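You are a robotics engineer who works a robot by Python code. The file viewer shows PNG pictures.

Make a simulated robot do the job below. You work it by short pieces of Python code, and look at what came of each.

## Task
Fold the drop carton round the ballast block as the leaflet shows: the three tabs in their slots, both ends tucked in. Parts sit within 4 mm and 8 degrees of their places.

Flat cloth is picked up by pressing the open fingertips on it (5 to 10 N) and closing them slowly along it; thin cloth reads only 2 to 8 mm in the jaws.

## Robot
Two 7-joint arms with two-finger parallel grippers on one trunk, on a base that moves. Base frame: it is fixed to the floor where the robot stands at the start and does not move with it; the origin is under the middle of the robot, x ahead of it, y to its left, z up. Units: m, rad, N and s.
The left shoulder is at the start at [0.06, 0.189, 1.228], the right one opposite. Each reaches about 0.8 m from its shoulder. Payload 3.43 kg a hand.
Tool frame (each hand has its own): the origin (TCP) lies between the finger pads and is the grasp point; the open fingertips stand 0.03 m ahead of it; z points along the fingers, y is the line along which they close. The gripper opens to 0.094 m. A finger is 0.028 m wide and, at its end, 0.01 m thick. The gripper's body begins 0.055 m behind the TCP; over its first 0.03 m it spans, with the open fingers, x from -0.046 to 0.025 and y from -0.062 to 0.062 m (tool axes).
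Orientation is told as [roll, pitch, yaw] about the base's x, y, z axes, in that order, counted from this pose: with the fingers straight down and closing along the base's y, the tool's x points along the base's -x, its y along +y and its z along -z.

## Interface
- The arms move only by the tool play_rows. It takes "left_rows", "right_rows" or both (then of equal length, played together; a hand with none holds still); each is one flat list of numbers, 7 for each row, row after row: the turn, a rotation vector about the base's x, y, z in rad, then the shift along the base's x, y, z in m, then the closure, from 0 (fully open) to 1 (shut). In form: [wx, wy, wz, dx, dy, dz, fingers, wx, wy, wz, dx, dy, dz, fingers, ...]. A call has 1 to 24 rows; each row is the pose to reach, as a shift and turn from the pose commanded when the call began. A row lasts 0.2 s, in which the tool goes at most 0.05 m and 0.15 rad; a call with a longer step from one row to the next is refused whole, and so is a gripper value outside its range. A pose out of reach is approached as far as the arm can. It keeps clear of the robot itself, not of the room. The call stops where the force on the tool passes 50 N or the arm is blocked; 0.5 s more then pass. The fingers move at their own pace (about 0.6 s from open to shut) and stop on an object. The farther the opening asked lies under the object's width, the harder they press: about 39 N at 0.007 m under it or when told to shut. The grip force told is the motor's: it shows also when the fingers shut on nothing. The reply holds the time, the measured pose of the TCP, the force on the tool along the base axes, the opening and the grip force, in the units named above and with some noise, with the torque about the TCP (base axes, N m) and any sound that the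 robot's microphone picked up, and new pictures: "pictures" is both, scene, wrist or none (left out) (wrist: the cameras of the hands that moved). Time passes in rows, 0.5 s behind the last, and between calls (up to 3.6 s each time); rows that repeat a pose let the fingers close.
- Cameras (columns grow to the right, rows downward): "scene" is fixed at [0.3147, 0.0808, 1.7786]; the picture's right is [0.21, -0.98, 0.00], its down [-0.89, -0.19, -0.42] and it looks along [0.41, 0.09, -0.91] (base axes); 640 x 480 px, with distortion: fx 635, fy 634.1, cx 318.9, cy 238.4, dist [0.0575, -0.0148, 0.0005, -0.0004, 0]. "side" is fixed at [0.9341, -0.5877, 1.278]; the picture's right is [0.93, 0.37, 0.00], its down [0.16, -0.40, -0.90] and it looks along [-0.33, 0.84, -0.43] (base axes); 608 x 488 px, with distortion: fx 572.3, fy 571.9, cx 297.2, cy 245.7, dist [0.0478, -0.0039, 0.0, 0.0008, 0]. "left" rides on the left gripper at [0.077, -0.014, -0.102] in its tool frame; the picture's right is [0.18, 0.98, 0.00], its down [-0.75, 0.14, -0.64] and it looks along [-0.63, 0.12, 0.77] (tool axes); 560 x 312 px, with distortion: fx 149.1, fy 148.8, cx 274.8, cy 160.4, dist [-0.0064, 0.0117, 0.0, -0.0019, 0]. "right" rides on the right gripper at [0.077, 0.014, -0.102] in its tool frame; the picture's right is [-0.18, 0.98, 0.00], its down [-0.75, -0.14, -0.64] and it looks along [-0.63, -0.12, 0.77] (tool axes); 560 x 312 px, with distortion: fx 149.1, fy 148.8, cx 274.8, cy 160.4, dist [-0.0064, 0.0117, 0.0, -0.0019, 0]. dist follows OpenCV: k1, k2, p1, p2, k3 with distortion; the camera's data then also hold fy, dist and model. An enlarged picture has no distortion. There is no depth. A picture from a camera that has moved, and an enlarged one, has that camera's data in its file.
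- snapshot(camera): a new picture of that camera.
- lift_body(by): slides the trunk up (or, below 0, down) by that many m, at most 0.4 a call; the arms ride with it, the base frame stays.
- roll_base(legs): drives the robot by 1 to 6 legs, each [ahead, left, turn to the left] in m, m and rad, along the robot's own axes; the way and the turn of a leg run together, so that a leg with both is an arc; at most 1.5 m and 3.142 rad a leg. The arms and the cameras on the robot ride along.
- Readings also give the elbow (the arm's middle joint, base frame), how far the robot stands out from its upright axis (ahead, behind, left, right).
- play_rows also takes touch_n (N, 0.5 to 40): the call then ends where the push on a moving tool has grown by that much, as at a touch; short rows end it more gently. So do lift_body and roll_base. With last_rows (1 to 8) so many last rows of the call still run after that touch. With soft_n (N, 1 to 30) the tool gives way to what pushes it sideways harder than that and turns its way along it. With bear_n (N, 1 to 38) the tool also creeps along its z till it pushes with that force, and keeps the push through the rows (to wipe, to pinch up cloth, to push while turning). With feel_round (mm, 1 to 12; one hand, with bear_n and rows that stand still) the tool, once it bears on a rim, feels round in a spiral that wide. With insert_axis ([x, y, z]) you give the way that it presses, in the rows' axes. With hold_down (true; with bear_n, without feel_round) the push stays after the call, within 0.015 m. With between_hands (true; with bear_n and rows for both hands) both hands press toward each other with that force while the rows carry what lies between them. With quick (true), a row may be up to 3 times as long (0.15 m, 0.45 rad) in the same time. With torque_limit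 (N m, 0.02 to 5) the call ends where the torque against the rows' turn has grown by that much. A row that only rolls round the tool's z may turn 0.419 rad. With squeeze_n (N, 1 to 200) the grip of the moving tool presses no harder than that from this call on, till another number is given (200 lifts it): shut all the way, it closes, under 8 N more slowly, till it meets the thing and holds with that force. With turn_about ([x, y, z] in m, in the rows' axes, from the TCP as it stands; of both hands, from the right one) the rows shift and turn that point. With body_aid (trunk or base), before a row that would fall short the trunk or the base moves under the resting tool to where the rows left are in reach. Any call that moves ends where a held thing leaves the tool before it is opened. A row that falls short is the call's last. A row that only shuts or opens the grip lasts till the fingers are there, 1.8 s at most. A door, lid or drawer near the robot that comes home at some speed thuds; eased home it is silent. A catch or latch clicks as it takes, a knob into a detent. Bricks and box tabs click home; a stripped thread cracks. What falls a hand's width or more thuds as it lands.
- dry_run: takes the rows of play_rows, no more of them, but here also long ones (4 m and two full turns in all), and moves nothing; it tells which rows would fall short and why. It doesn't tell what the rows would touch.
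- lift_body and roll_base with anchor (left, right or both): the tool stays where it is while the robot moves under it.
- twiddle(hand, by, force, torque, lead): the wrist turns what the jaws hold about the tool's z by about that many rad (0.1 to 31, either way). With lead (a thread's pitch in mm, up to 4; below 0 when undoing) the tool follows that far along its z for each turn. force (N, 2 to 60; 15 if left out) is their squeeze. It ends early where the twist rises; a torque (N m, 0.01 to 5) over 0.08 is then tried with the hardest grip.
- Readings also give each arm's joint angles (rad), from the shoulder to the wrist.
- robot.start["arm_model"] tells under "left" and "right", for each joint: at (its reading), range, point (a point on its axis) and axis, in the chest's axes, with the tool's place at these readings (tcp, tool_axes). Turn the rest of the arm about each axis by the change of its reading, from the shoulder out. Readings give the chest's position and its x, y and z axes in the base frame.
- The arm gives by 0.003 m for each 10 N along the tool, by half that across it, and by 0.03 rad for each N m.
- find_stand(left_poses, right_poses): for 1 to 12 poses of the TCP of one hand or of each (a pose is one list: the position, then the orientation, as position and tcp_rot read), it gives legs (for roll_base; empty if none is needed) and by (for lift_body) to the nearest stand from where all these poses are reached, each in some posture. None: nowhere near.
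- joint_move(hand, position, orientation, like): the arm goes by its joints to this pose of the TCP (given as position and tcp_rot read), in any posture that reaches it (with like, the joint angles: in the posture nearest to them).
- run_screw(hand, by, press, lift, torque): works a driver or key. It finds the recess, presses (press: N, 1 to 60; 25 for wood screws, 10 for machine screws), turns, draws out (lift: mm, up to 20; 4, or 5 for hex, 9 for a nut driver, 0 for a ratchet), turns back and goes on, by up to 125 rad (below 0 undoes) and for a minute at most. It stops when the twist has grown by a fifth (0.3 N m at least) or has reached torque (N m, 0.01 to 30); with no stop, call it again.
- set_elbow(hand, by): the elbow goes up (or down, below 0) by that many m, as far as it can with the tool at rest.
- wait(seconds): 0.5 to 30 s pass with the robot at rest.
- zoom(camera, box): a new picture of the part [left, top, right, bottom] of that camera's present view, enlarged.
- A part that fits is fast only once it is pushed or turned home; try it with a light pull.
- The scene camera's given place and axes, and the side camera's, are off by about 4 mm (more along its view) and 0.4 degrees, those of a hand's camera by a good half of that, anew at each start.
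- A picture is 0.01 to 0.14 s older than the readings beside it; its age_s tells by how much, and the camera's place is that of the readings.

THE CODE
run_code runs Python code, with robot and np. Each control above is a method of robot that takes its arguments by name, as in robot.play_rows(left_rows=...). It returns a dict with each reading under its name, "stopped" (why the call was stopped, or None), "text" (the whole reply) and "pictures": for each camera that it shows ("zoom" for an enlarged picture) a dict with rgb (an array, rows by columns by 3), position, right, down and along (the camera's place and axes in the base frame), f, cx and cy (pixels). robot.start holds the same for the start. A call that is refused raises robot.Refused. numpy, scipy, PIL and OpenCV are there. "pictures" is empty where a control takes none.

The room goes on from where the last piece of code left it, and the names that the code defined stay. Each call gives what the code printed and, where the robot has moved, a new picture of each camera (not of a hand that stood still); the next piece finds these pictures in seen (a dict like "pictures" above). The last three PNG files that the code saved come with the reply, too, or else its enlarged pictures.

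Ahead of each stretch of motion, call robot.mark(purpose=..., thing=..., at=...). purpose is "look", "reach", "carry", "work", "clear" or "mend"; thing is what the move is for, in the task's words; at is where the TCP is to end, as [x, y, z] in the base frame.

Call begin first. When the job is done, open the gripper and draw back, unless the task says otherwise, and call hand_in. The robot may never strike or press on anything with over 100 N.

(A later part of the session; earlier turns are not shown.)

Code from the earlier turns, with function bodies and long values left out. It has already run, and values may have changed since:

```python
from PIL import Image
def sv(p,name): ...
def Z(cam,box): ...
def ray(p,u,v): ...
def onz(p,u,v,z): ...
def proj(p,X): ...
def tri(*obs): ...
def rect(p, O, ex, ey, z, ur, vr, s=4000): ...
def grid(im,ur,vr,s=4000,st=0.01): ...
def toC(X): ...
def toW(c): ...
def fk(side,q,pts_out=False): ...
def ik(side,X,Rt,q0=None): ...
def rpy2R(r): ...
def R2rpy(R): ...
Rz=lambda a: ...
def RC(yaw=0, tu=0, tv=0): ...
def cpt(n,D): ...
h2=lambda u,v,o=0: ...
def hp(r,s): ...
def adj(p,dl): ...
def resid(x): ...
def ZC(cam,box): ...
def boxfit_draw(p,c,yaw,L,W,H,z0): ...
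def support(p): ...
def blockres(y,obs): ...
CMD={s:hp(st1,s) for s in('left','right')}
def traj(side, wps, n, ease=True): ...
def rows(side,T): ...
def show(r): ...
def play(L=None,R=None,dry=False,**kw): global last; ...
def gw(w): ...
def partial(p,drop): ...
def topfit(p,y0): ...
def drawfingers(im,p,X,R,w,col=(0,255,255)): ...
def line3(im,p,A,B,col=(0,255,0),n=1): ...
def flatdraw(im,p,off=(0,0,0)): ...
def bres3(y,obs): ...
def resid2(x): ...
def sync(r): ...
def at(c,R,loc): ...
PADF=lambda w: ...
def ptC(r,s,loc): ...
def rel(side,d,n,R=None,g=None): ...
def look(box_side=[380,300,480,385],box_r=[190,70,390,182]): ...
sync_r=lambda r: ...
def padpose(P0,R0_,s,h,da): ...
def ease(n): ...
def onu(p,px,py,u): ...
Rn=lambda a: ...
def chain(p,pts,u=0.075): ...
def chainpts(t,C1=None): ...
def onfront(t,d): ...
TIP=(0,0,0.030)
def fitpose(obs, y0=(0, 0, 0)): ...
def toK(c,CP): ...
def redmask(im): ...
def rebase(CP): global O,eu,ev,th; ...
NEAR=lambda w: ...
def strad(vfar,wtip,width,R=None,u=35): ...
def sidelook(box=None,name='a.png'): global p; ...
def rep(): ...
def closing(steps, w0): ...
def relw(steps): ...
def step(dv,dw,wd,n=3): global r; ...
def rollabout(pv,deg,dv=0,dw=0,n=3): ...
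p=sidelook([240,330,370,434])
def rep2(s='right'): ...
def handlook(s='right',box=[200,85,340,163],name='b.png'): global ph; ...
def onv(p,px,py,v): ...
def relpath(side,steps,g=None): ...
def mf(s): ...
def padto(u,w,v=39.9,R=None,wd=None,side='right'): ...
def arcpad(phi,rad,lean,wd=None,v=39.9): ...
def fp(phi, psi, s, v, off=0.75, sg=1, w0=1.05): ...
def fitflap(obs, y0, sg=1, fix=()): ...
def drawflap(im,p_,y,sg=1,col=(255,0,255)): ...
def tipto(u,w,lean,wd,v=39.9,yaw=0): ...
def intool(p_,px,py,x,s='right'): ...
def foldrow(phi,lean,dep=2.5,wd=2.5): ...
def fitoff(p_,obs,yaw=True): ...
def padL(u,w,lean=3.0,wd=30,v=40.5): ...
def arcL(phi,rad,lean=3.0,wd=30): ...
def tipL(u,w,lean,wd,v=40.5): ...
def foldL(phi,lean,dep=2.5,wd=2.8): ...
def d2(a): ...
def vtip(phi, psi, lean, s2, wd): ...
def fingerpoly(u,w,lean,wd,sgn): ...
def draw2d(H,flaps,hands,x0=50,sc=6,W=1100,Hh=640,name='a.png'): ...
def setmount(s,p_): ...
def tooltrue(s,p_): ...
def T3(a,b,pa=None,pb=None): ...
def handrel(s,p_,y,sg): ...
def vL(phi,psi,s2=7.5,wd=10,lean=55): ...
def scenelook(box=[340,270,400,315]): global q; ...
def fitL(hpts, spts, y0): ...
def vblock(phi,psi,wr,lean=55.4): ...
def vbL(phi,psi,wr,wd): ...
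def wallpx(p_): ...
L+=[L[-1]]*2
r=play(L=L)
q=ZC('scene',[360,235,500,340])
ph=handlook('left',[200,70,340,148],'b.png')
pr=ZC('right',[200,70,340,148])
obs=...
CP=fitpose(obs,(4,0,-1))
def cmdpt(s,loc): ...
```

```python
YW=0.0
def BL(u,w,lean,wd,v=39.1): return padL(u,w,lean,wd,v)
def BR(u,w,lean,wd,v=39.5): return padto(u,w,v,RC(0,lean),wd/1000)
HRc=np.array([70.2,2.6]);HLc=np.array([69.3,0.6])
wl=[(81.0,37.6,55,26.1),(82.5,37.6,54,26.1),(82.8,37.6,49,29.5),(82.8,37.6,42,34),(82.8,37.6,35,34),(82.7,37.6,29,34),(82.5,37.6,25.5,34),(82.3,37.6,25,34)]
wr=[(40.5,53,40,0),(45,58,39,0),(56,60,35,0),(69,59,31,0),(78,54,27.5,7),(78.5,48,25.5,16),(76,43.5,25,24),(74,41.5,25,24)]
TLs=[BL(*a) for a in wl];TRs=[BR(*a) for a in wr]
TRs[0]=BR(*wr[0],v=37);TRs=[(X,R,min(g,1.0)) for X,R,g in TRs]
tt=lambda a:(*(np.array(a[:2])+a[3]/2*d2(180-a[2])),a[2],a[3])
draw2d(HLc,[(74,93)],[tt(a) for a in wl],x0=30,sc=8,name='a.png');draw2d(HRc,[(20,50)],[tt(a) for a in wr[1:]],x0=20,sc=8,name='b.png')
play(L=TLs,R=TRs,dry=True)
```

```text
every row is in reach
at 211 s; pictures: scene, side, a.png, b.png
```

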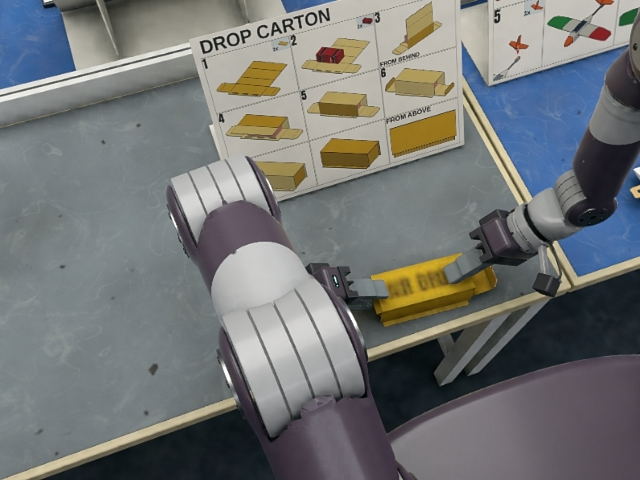

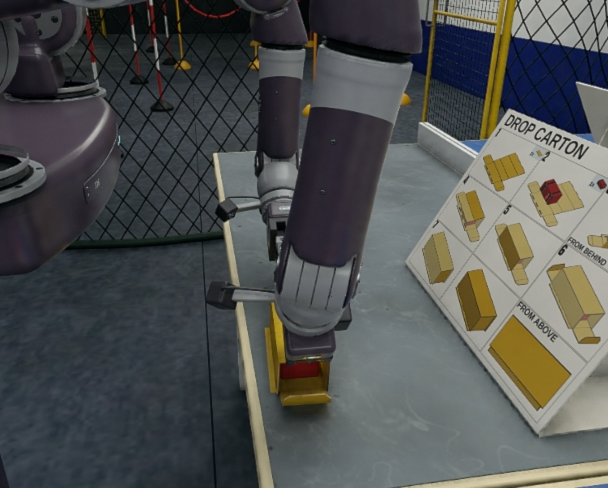

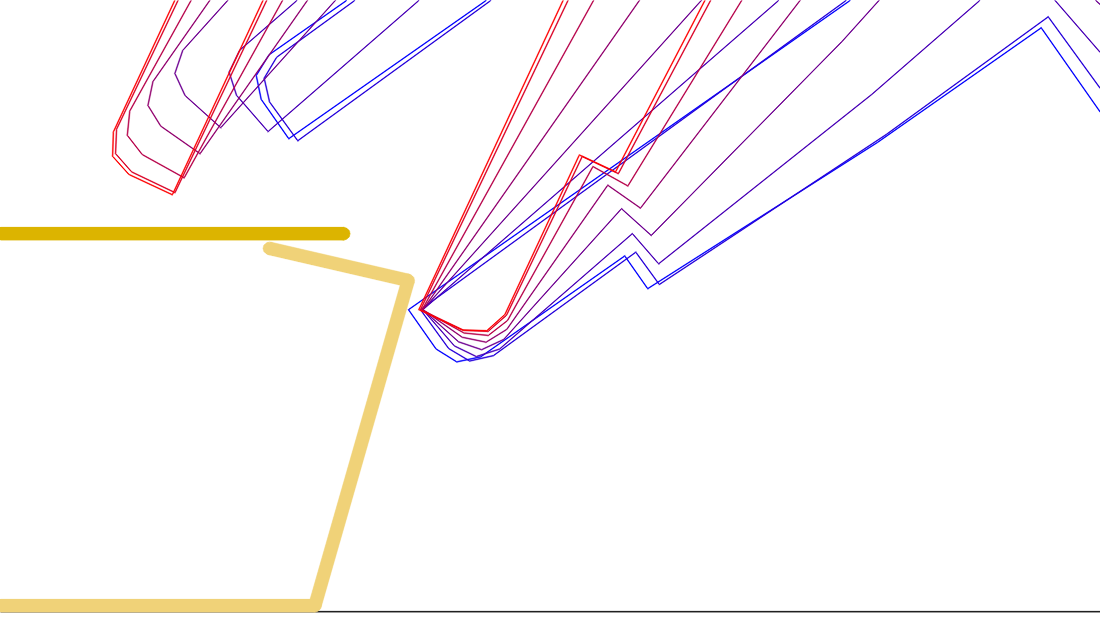

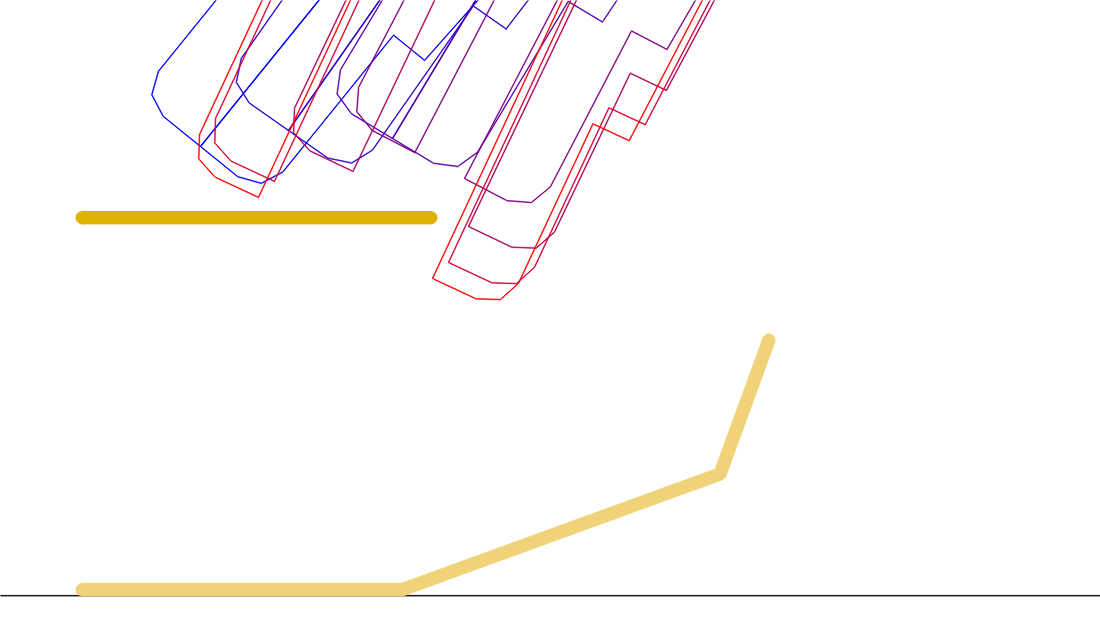

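```python
TRs=relpath('right',[(0,3.5,1.5)])+TRs;TRs[1]=BR(40.5,53.5,40,0,v=38);TLs=TLs+[TLs[-1]]
robot.mark(purpose='mend',thing='back the carton at its right edge',at=list(TRs[-1][0]))
r=play(L=TLs+[TLs[-1]],R=TRs+[TRs[-1]]);rep2('left');rep2('right');print(mf('right'),mf('left'))
q=ZC('scene',[360,235,500,340]);Image.fromarray(q['rgb']).resize((1280,960),Image.BICUBIC).save('a.png')
ph=handlook('left',[232,92,328,146],'b.png')
pr=ZC('right',[222,88,318,142]);Image.fromarray(pr['rgb']).resize((1120,624),Image.BICUBIC).save('c.png')
```

```text
stopped: None  t 213.1
left C [-80.9  39.3  71.8] cmd [-79.6  39.1  72. ] rerr 0.5 F [ 0.4 -0.5  0.9] w 0.0337 0.1 q [-0.215, 0.757, 0.618, 1.733, 1.672, 0.44, -1.51]
right C [75.5 39.1 72.3] cmd [75.8 39.5 73.8] rerr 0.2 F [ 0.1 -0.3  0. ] w 0.0238 0.1 q [0.07, 1.0, 0.166, 2.117, -1.286, -0.456, 1.246]
  | left joints allow a turn about the tool's z of: [2.269, -4.712]
  | right joints allow a turn about the tool's z of: [1.745, -5.236]
left y- pad [-52.8  39.4  52. ] y+ pad [-83.2  39.4  37.5] lean u,v -25.5 -0.1 yaw 0.0
right y- pad [73.6 39.  40.1] y+ pad [52.  39.  50.2] lean u,v 25.0 0.1 yaw -0.1
[ 0.1 -0.3  0. ] [ 0.4 -0.5  0.9]
at 213 s; pictures: scene, right, left, side, a.png, b.png, c.png
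```

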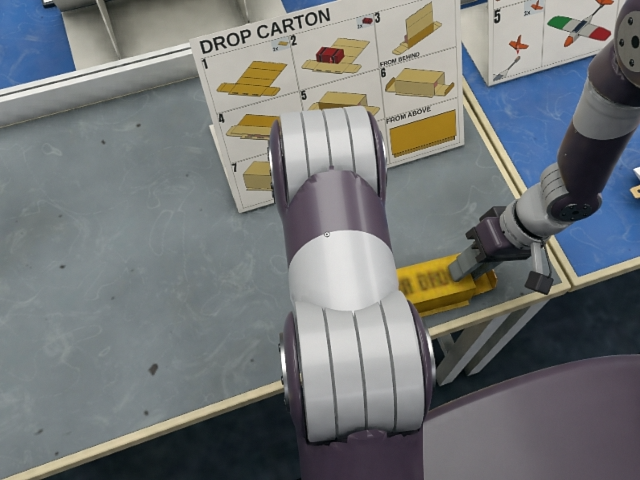

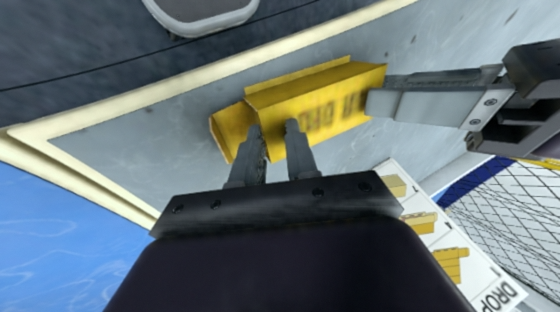

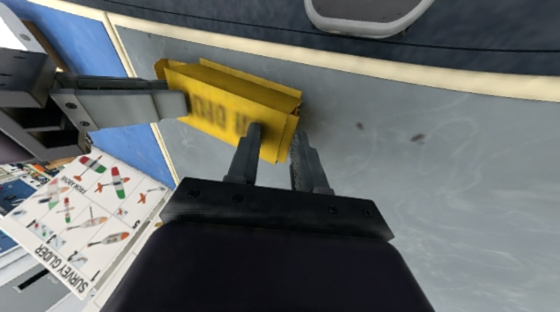

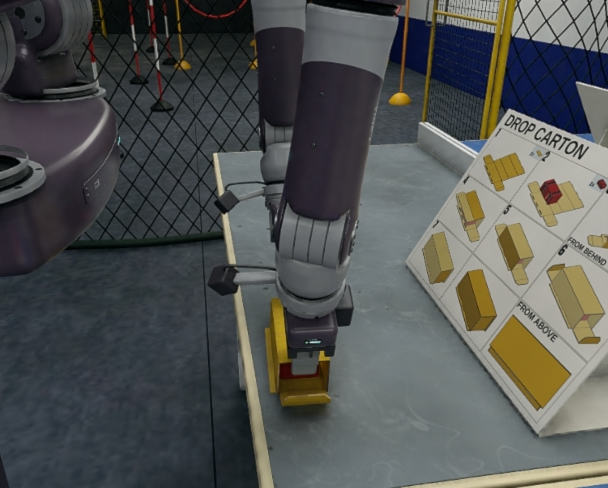

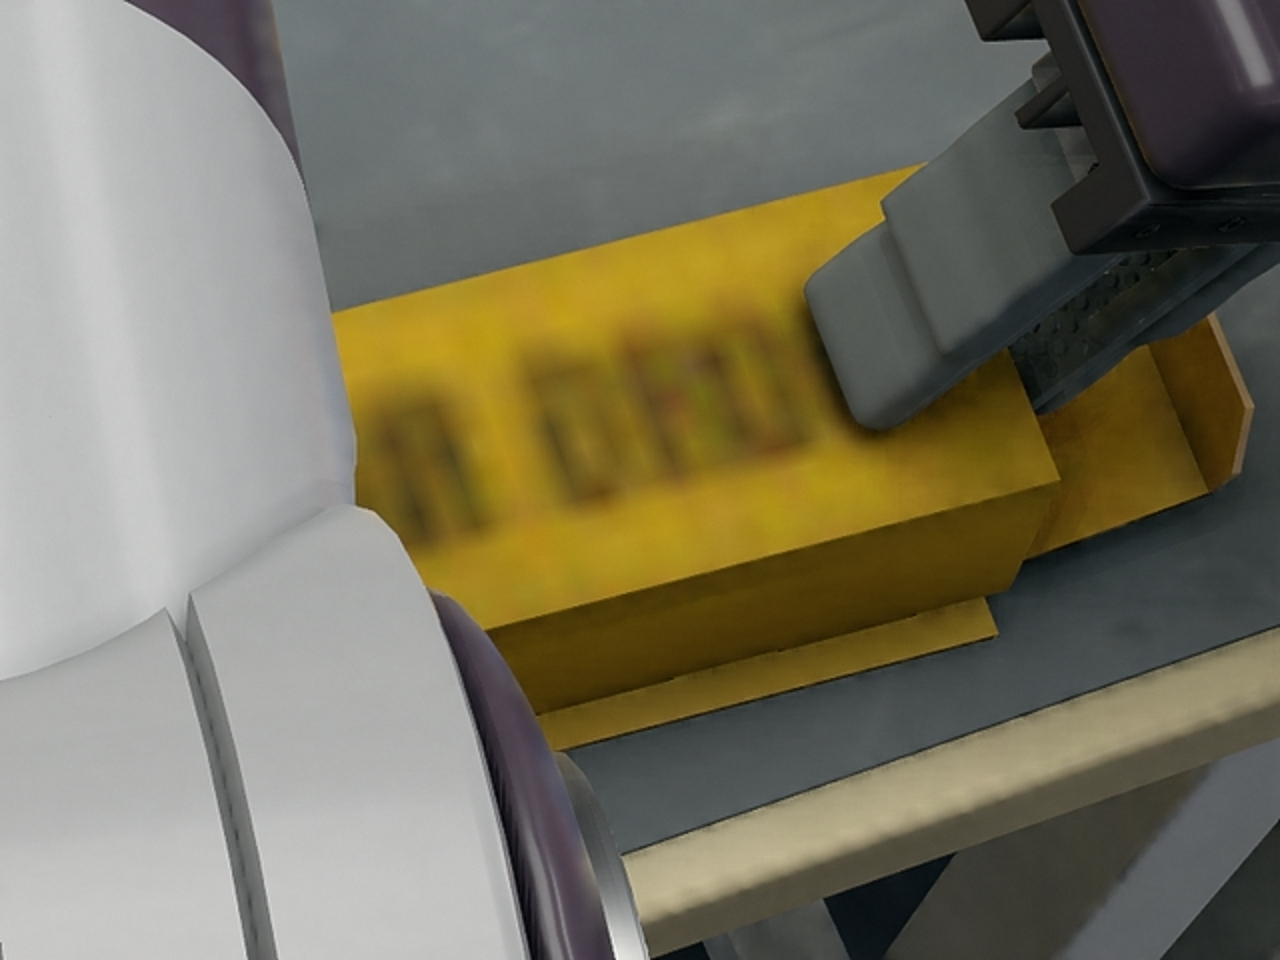

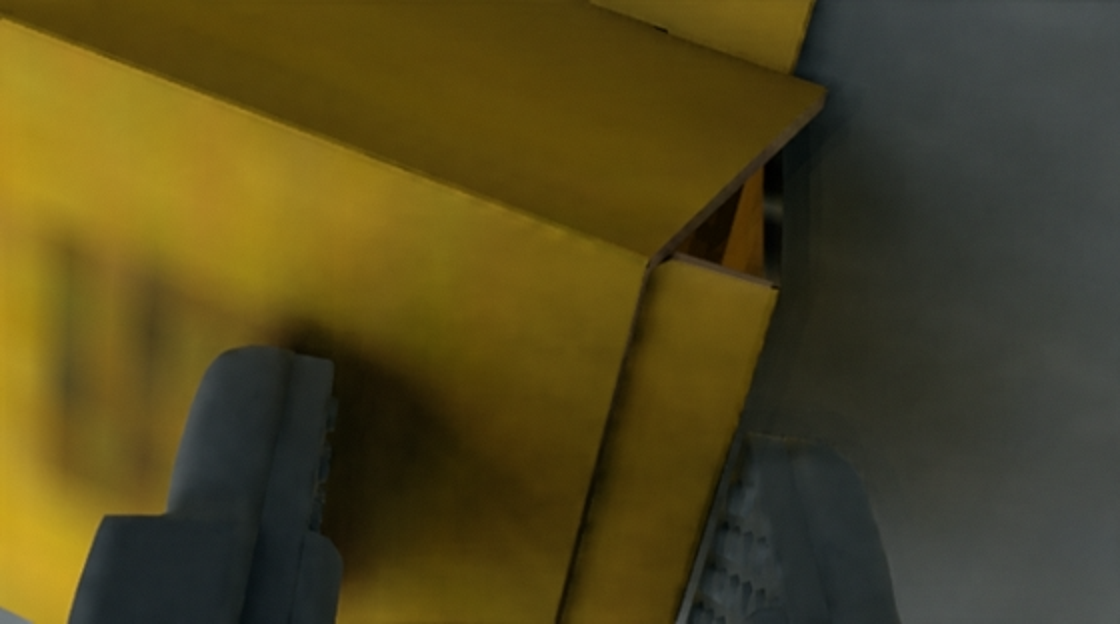

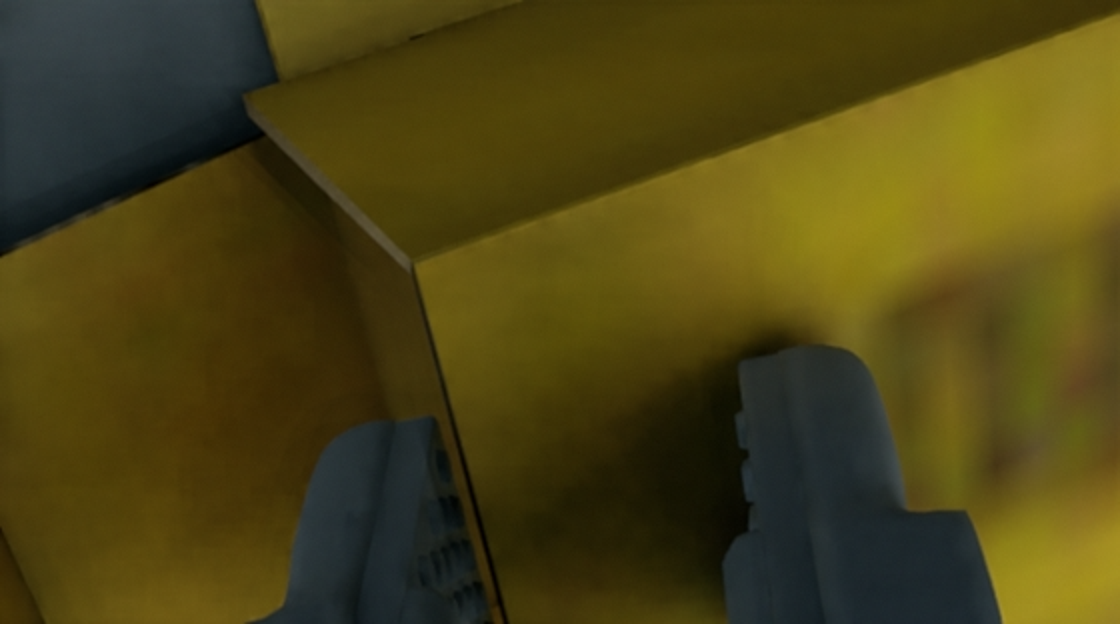

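```python
Rr=relpath('right',[(-1.5,0,-0.5),(-2.7,0,-1.3),(-2.9,0,-3.3),(-4,0,-3.3),(-5.2,0,-3.3),(-6.2,0,-3.3)])
L=relpath('left',[(0.6,0,0),(1.4,0,0),(2.0,0,0),(3.2,0,0),(4.4,0,0),(5.6,0,0)])
robot.mark(purpose='work',thing='push the left end home',at=list(L[-1][0]))
r=play(L=L+[L[-1]]*2,R=Rr+[Rr[-1]]*2);rep2('left');rep2('right');print(mf('right'),mf('left'))
ph=handlook('left',[270,102,310,124],'b.png')
pr=ZC('right',[222,88,318,142]);Image.fromarray(pr['rgb']).resize((1120,624),Image.BICUBIC).save('c.png')
```

```text
stopped: None  t 214.7
left C [-78.5  38.4  74. ] cmd [-74.   39.1  72. ] rerr 0.3 F [-11.   -1.3   1.3] w 0.0354 4.4 q [-0.23, 0.756, 0.616, 1.735, 1.676, 0.426, -1.496]
right C [72.2 37.9 70.7] cmd [69.6 39.5 70.5] rerr 0.6 F [11.   0.4  1.2] w 0.025 4.8 q [0.051, 1.002, 0.169, 2.112, -1.264, -0.449, 1.244]
  | left_mean force: [-6.85, 9.25, 2.04]
  | right_mean force: [5.46, -9.84, 1.39]
  | left joints allow a turn about the tool's z of: [2.269, -4.712]
  | right joints allow a turn about the tool's z of: [1.745, -5.236]
left y- pad [-49.9  38.4  54.1] y+ pad [-82.   38.5  39.3] lean u,v -24.7 -0.1 yaw 0.0
right y- pad [71.2 37.9 38.2] y+ pad [48.4 38.  48.5] lean u,v 24.4 -0.0 yaw -0.1
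[11.2  0.3  1.4] [-11.4  -1.8   2. ]
at 215 s; pictures: scene, right, side, b.png, c.png
```

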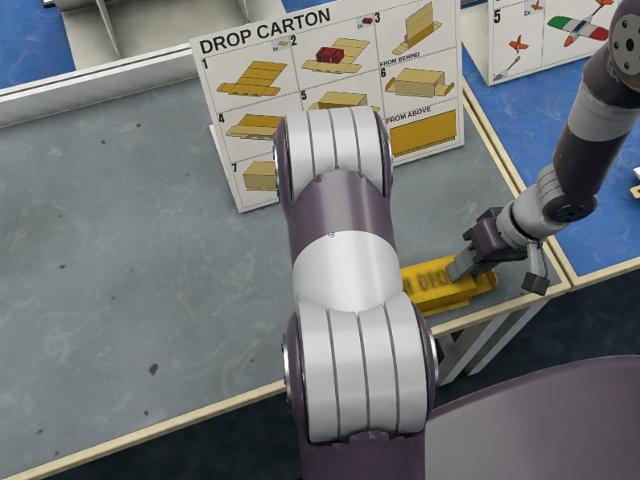

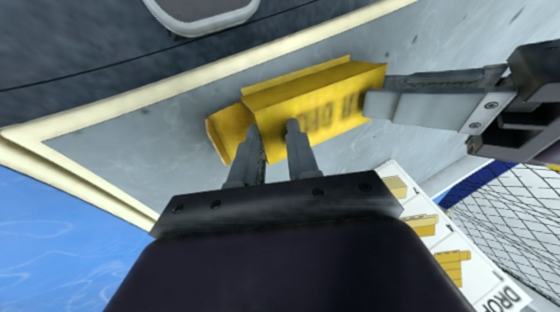

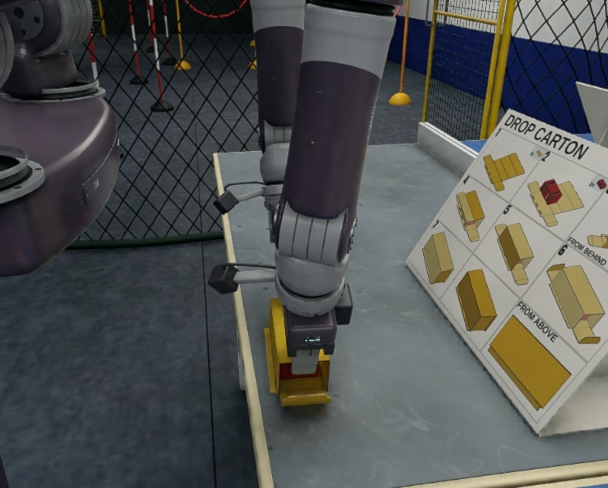

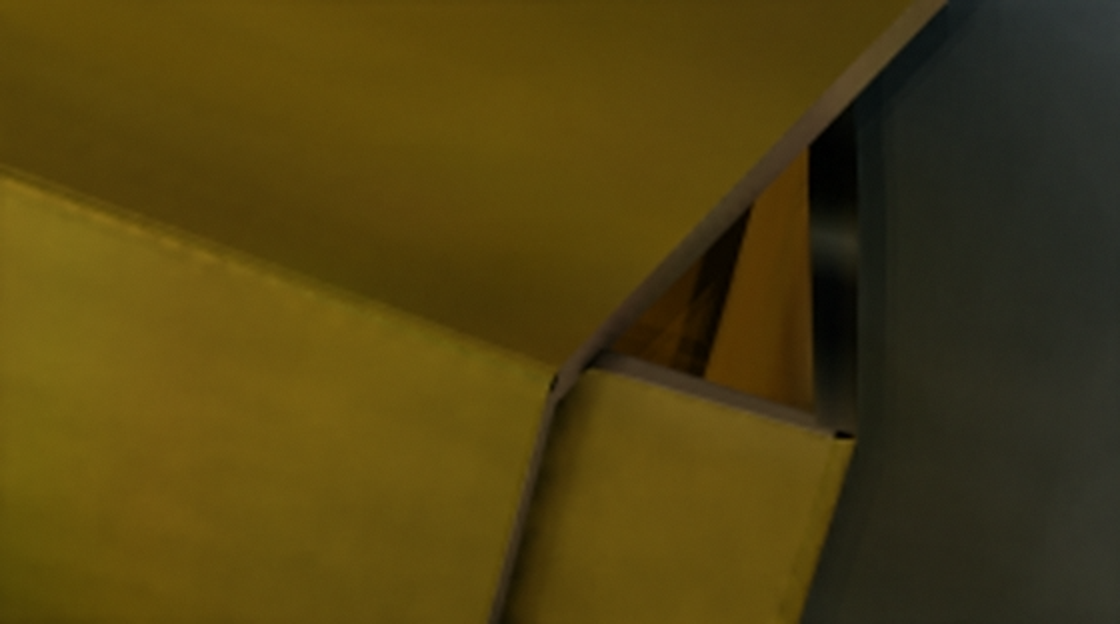

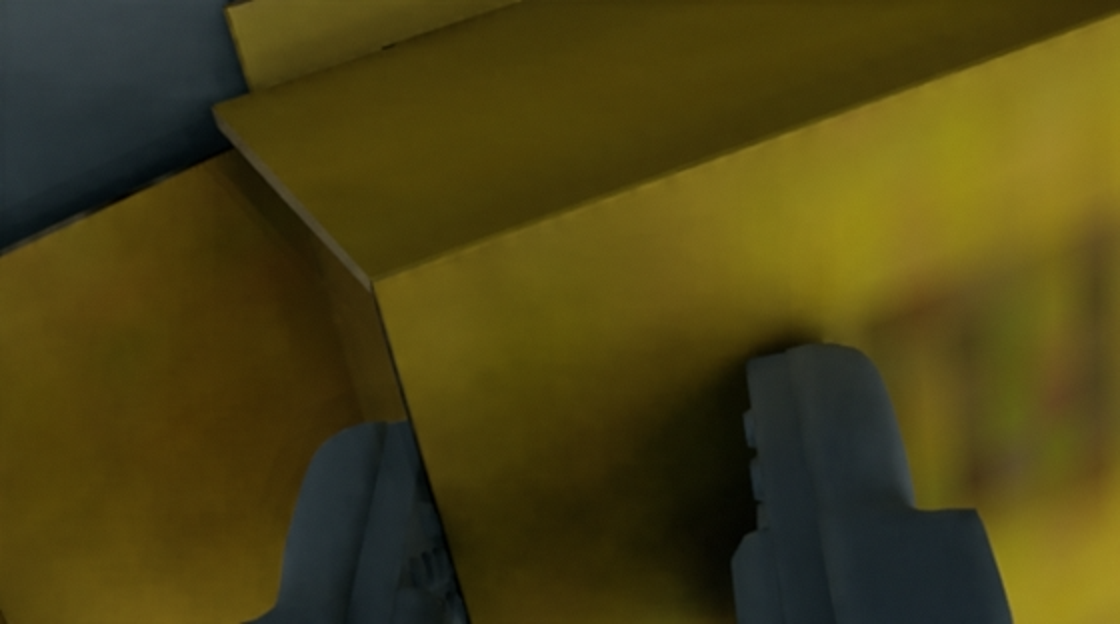

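```python
Rr=relpath('right',[(-1,0,-0.7),(-2,0,-1.4),(-3,0,-2.0),(-4,0,-2.5)])
L=relpath('left',[(1.1,0,-0.2),(2.2,0,-0.4),(3.3,0,-0.6),(4.4,0,-0.8)])
r=play(L=L+[L[-1]]*2,R=Rr+[Rr[-1]]*2);rep2('left');rep2('right');print(mf('right'),mf('left'))
ph=handlook('left',[270,102,310,124],'b.png')
sidelook([255,318,355,408],'c.png');print('after',wallpx(p))
```

```text
stopped: None  t 216.0
left C [-77.7  38.4  73.7] cmd [-69.6  39.1  71.2] rerr 1.1 F [-20.5  -1.2   1.4] w 0.0363 9.3 q [-0.241, 0.754, 0.611, 1.737, 1.674, 0.412, -1.482]
right C [70.6 39.4 71.7] cmd [65.6 39.5 68. ] rerr 1.1 F [22.3  0.8  5.9] w 0.0258 7.8 q [0.042, 0.998, 0.173, 2.11, -1.25, -0.443, 1.241]
  | left_mean force: [-11.11, 17.88, 2.55]
  | right_mean force: [11.19, -19.73, 6.59]
  | left joints allow a turn about the tool's z of: [2.269, -4.712]
  | right joints allow a turn about the tool's z of: [1.745, -5.236]
left y- pad [-48.9  38.5  53.7] y+ pad [-82.1  38.4  38.9] lean u,v -23.9 -0.1 yaw 0.2
right y- pad [70.2 39.3 39. ] y+ pad [46.6 39.4 49.5] lean u,v 23.9 0.0 yaw -0.2
[22.7  0.8  6.6] [-21.   -1.6   2.6]
after (array([160.49, 152.89]), np.float64(2.33))
at 216 s; pictures: scene, side, b.png, c.png
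```

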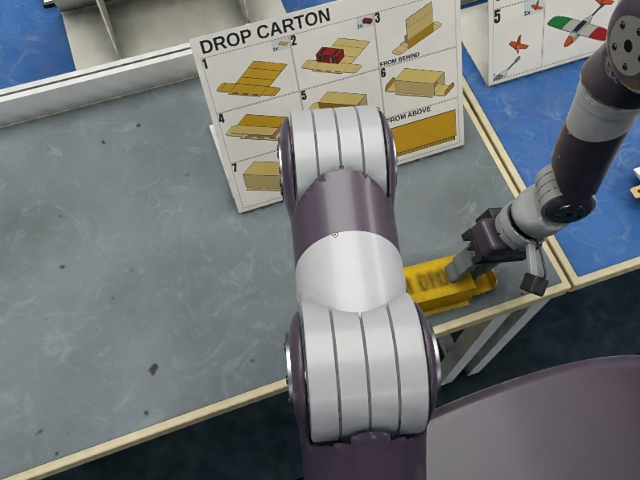

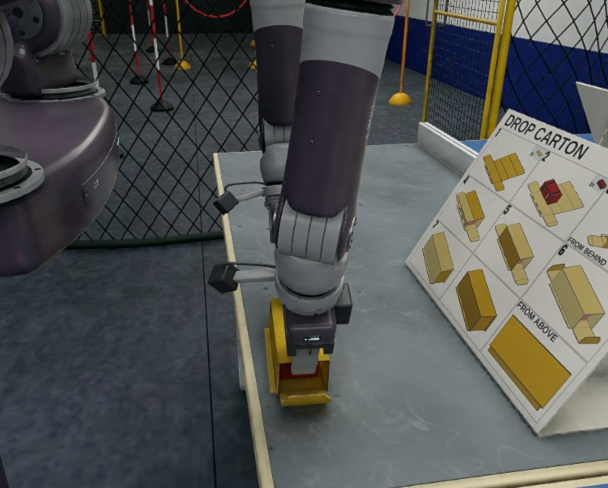

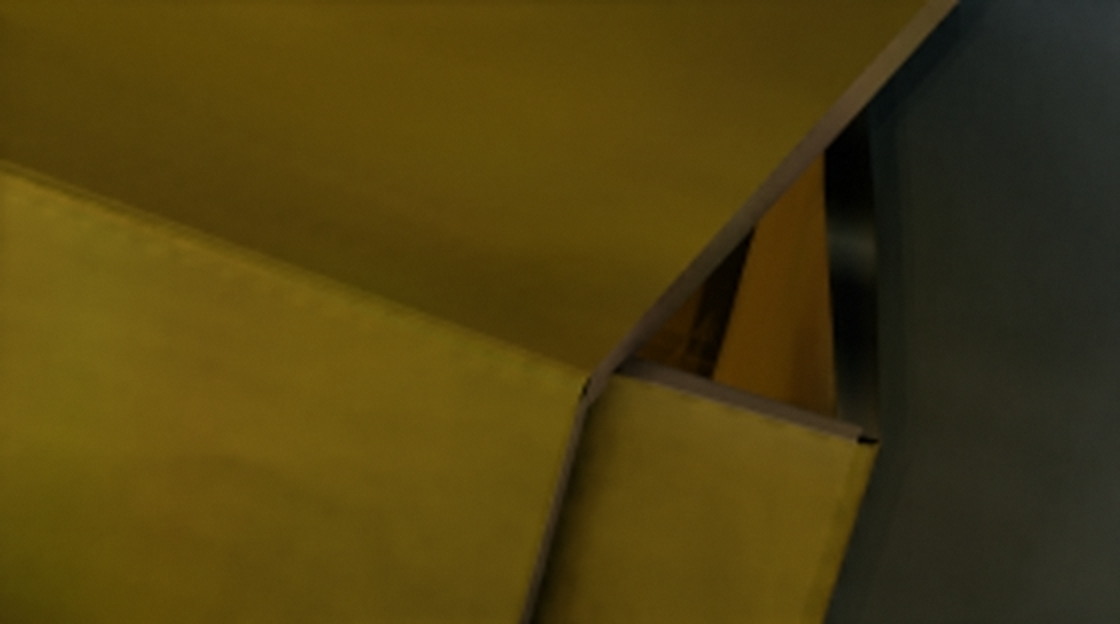

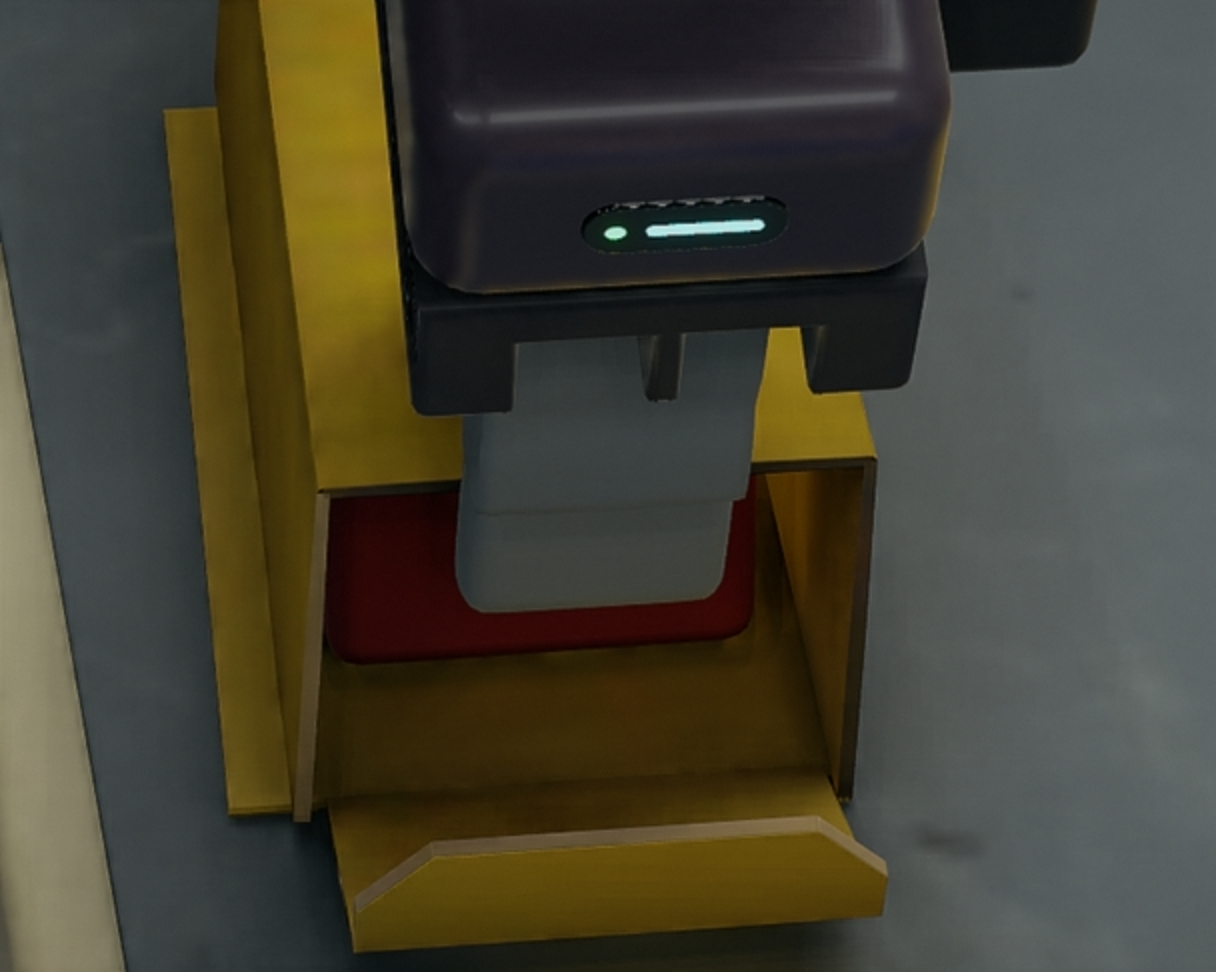

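```python
Rr=relpath('right',[(-0.9,0,-0.4),(-1.8,0,-0.8),(-2.7,0,-1.2)])
L=relpath('left',[(1.2,0,-0.2),(2.4,0,-0.4),(3.6,0,-0.6)])
r=play(L=L+[L[-1]]*2,R=Rr+[Rr[-1]]*2);rep2('left');rep2('right');print(mf('right'),mf('left'))
ph=handlook('left',[270,102,310,124],'b.png')
sidelook([255,318,355,408],'c.png');print('after',wallpx(p))
```

```text
stopped: None  t 217.1
left C [-75.9  38.4  71.9] cmd [-66.   39.1  70.6] rerr 1.9 F [-32.5   1.1   4.6] w 0.0372 14.0 q [-0.255, 0.75, 0.609, 1.738, 1.679, 0.396, -1.471]
right C [70.  39.1 71.5] cmd [62.9 39.5 66.8] rerr 1.3 F [31.7  2.6 11.7] w 0.0265 11.8 q [0.038, 0.997, 0.176, 2.11, -1.239, -0.44, 1.236]
  | left_mean force: [-13.81, 29.26, 4.53]
  | right_mean force: [15.34, -27.4, 11.6]
  | left joints allow a turn about the tool's z of: [2.269, -4.712]
  | right joints allow a turn about the tool's z of: [1.745, -5.236]
left y- pad [-47.   38.6  51.6] y+ pad [-81.2  38.5  37. ] lean u,v -23.1 -0.2 yaw 0.2
right y- pad [70.  39.  38.7] y+ pad [45.8 39.2 49.4] lean u,v 23.7 0.1 yaw -0.4
[31.4  1.  11.6] [-32.3   1.2   4.5]
after (array([159.73, 152.71]), np.float64(2.15))
at 217 s; pictures: scene, side, b.png, c.png
```

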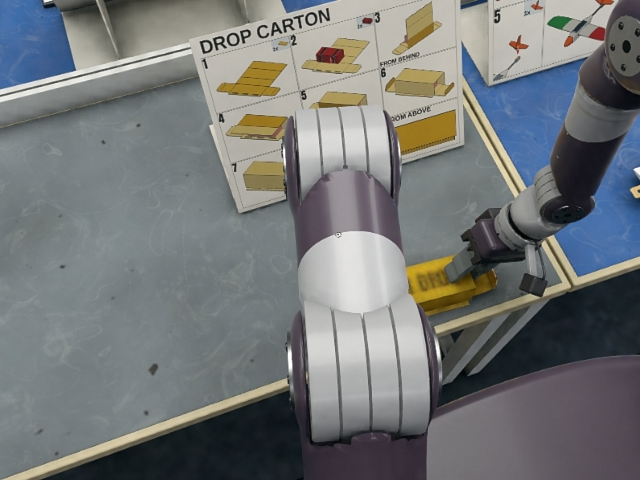

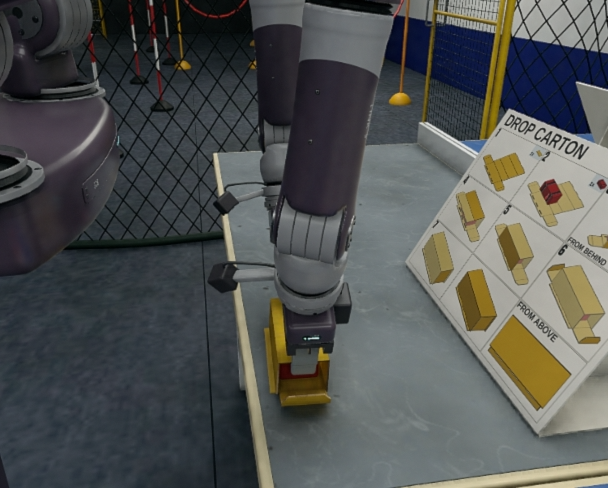

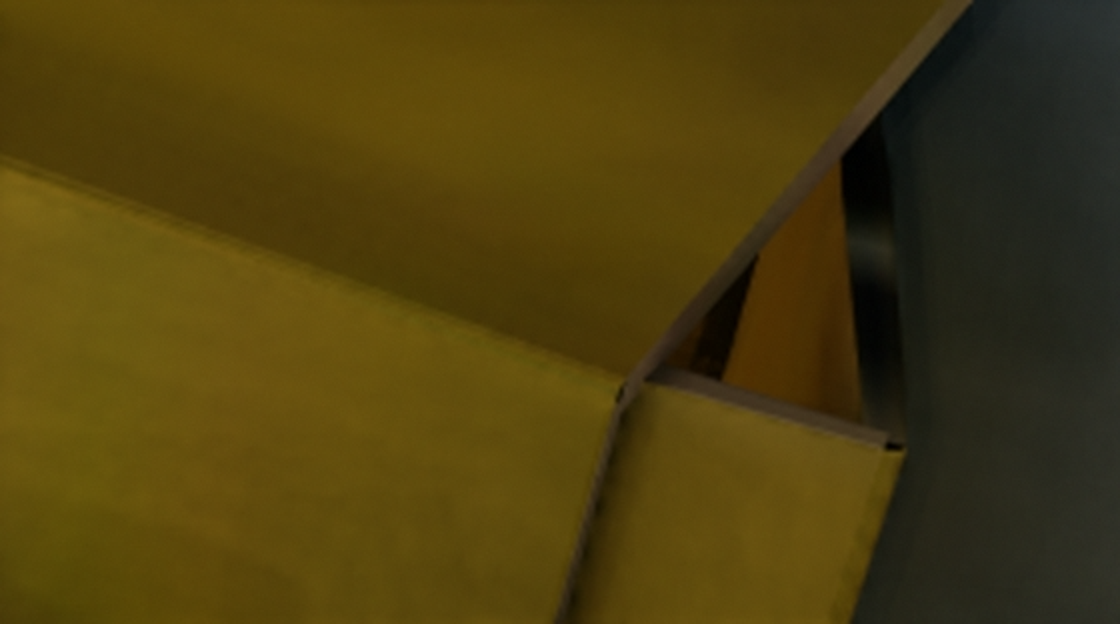

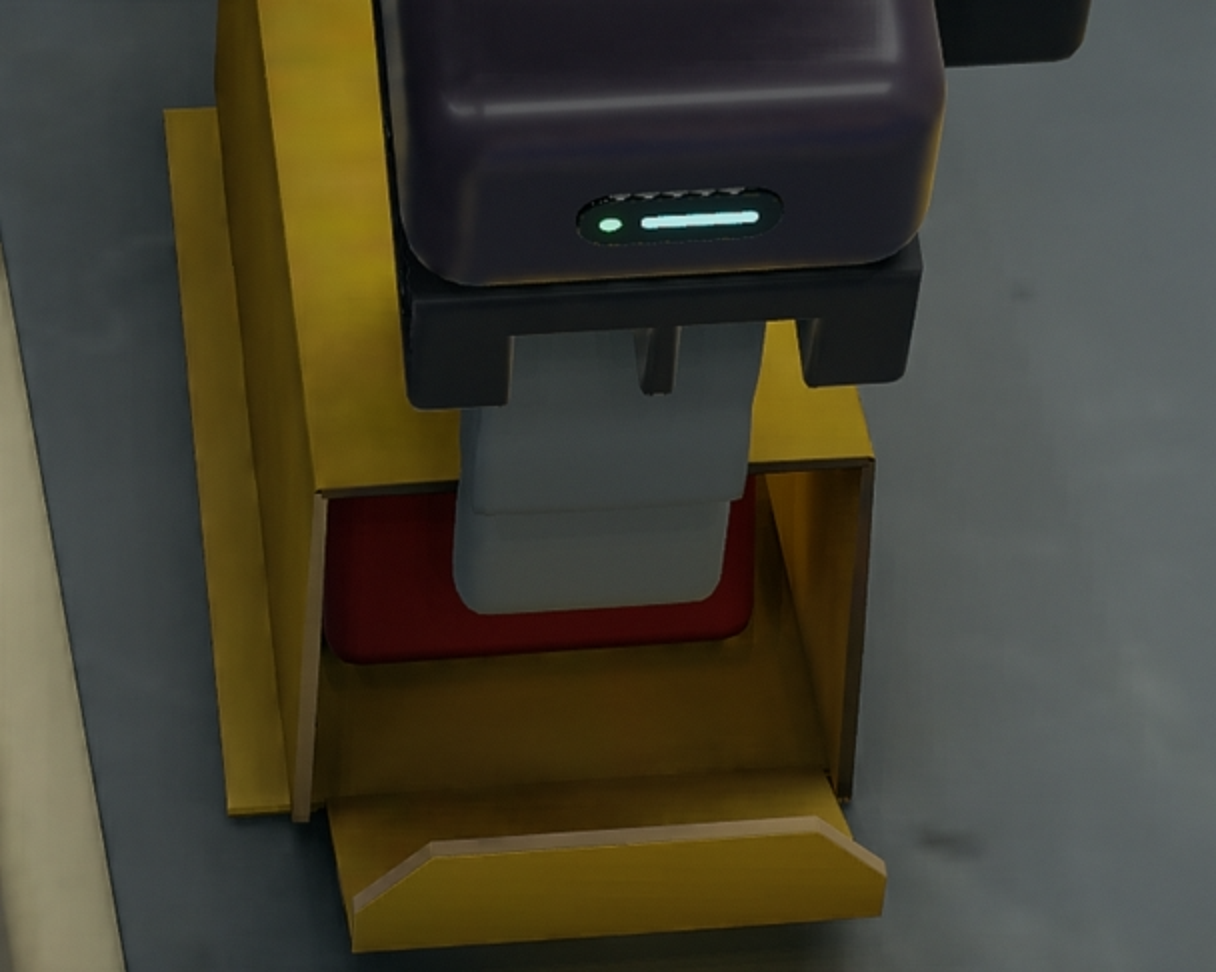

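```python
Rr=relpath('right',[(-0.6,0,0),(-1.2,0,0)])
L=relpath('left',[(1.0,0,0),(2.0,0,0)])
r=play(L=L+[L[-1]]*2,R=Rr+[Rr[-1]]*2);rep2('left');rep2('right');print(mf('right'),mf('left'))
ph=handlook('left',[270,102,310,124],'b.png')
sidelook([255,318,355,408],'c.png');print('after',wallpx(p))
```

```text
stopped: None  t 218.0
left C [-69.   37.8  71.9] cmd [-64.   39.1  70.6] rerr 0.6 F [-16.6  -0.4   1.1] w 0.0357 7.1 q [-0.258, 0.759, 0.618, 1.724, 1.691, 0.422, -1.48]
right C [68.2 38.5 70.4] cmd [61.7 39.5 66.8] rerr 0.6 F [21.7  0.1 13.9] w 0.0263 10.6 q [0.031, 1.002, 0.175, 2.108, -1.243, -0.45, 1.244]
  | left_mean force: [-6.34, 15.47, 3.23]
  | right_mean force: [9.4, -19.61, 13.84]
  | left joints allow a turn about the tool's z of: [2.269, -4.712]
  | right joints allow a turn about the tool's z of: [1.745, -5.236]
left y- pad [-40.3  37.9  52. ] y+ pad [-72.8  37.9  37.2] lean u,v -24.5 -0.1 yaw 0.2
right y- pad [67.8 38.5 37.6] y+ pad [43.8 38.6 48.5] lean u,v 24.4 0.0 yaw -0.1
[21.7 -0.7 13.8] [-16.7   1.5   3.2]
after (array([155.89, 151.89]), np.float64(1.23))
at 218 s; pictures: scene, left, side, b.png, c.png
```

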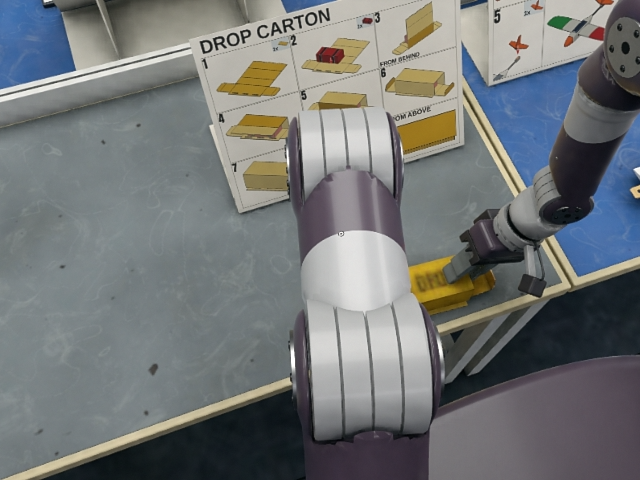

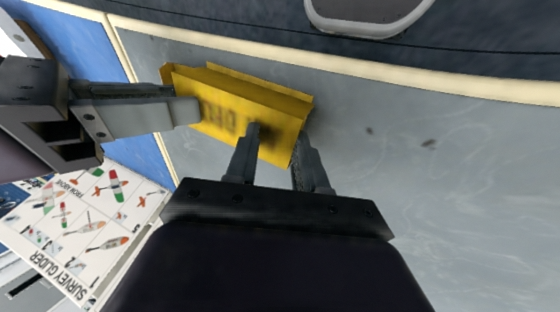

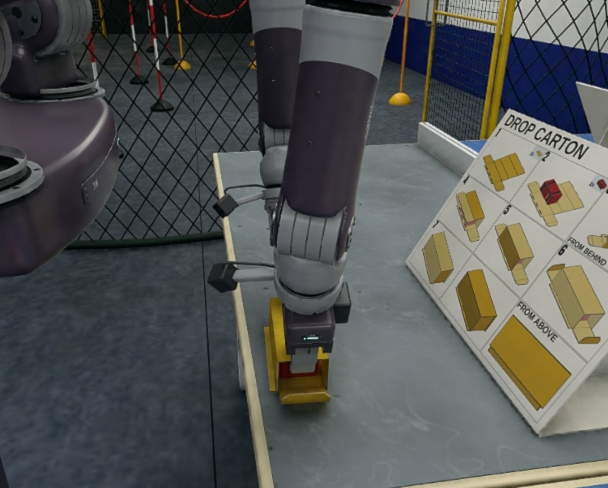

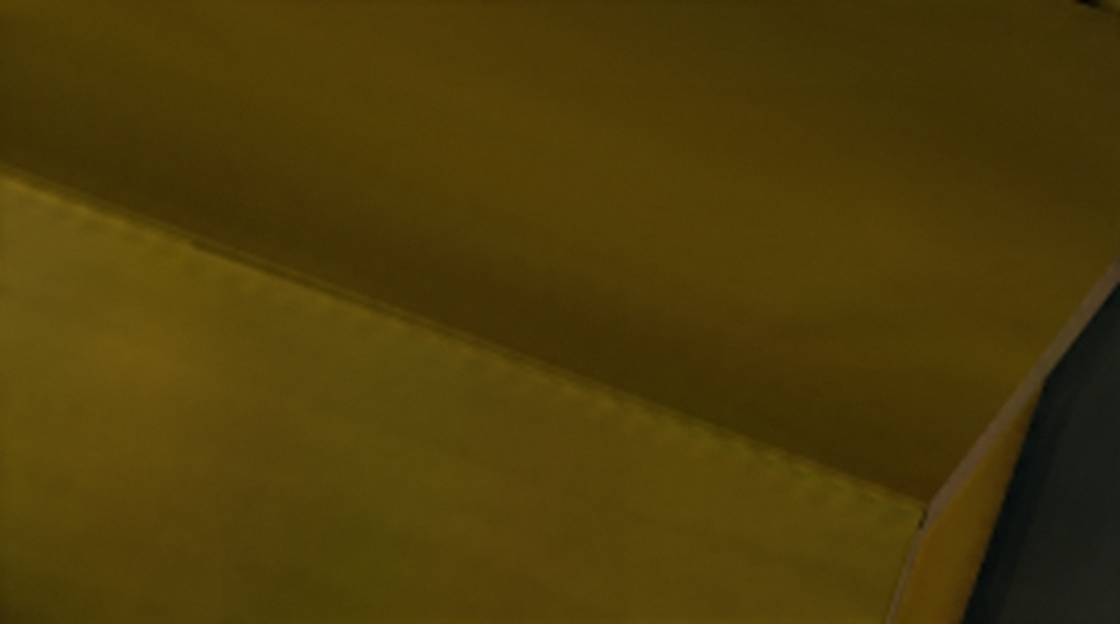

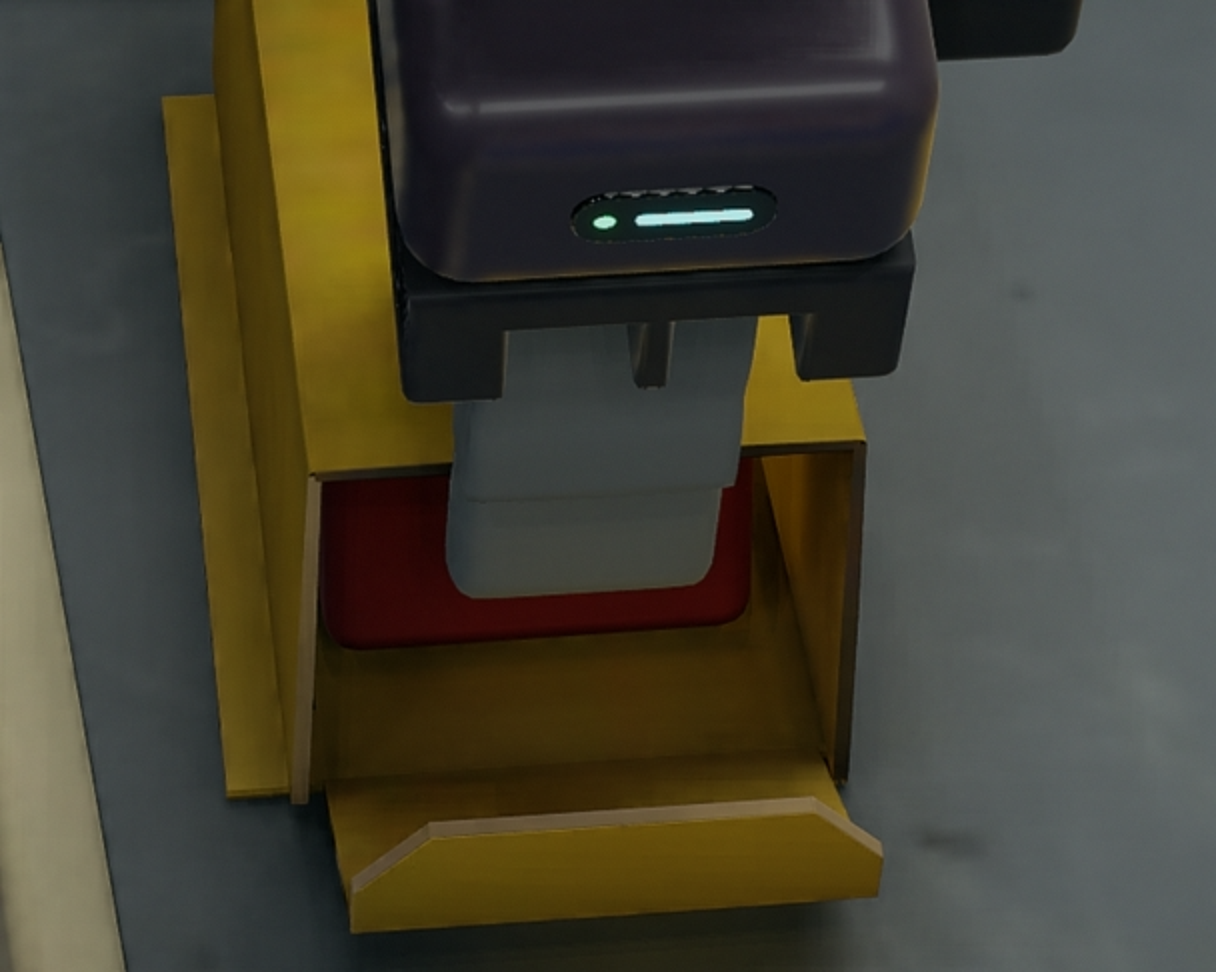

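```python
print(r['text'][-600:])
ph=handlook('left',[250,85,340,135],'b.png')
pr=ZC('right',[228,62,318,112]);Image.fromarray(pr['rgb']).resize((1120,624),Image.BICUBIC).save('c.png')
p2=sidelook([262,372,296,399],'a.png')
chain(p,[h2(841,782),h2(859,447),h2(314,478),h2(298,802)],u=0.073)
```

```text
-19.61, 13.84]
right_moment: [-0.23, -0.05, 0.05]
right_width: 0.0263
right_gripper_force: 10.6
right_joint angles: [0.031, 1.002, 0.175, 2.108, -1.243, -0.45, 1.244]
right_elbow: [0.7717, -0.1373, 1.3502]
left joints allow a turn about the tool's z of: [2.269, -4.712]
right joints allow a turn about the tool's z of: [1.745, -5.236]
trunk travel left (down, up): [-0.807, 0.183]
robot x, y, heading: [0.3695, -0.1473, 0.539]
stands out: [0.426, 0.248, 0.268, 0.263]
chest position: [0.3701, -0.1515, 1.2341]
chest axes: [[0.8583, 0.5131, -0.0009], [-0.5131, 0.8583, 0.001], [0.0012, -0.0004, 1.0]]
[[19.1, -1.8], [19.9, 14.4], [-0.9, 14.6], [-1.9, -0.9]] len [16.2 20.9 15.6] abs [ 87.  179.3 266.5] creases [87.  92.2 87.2]
at 218 s; pictures: b.png, c.png, a.png
```

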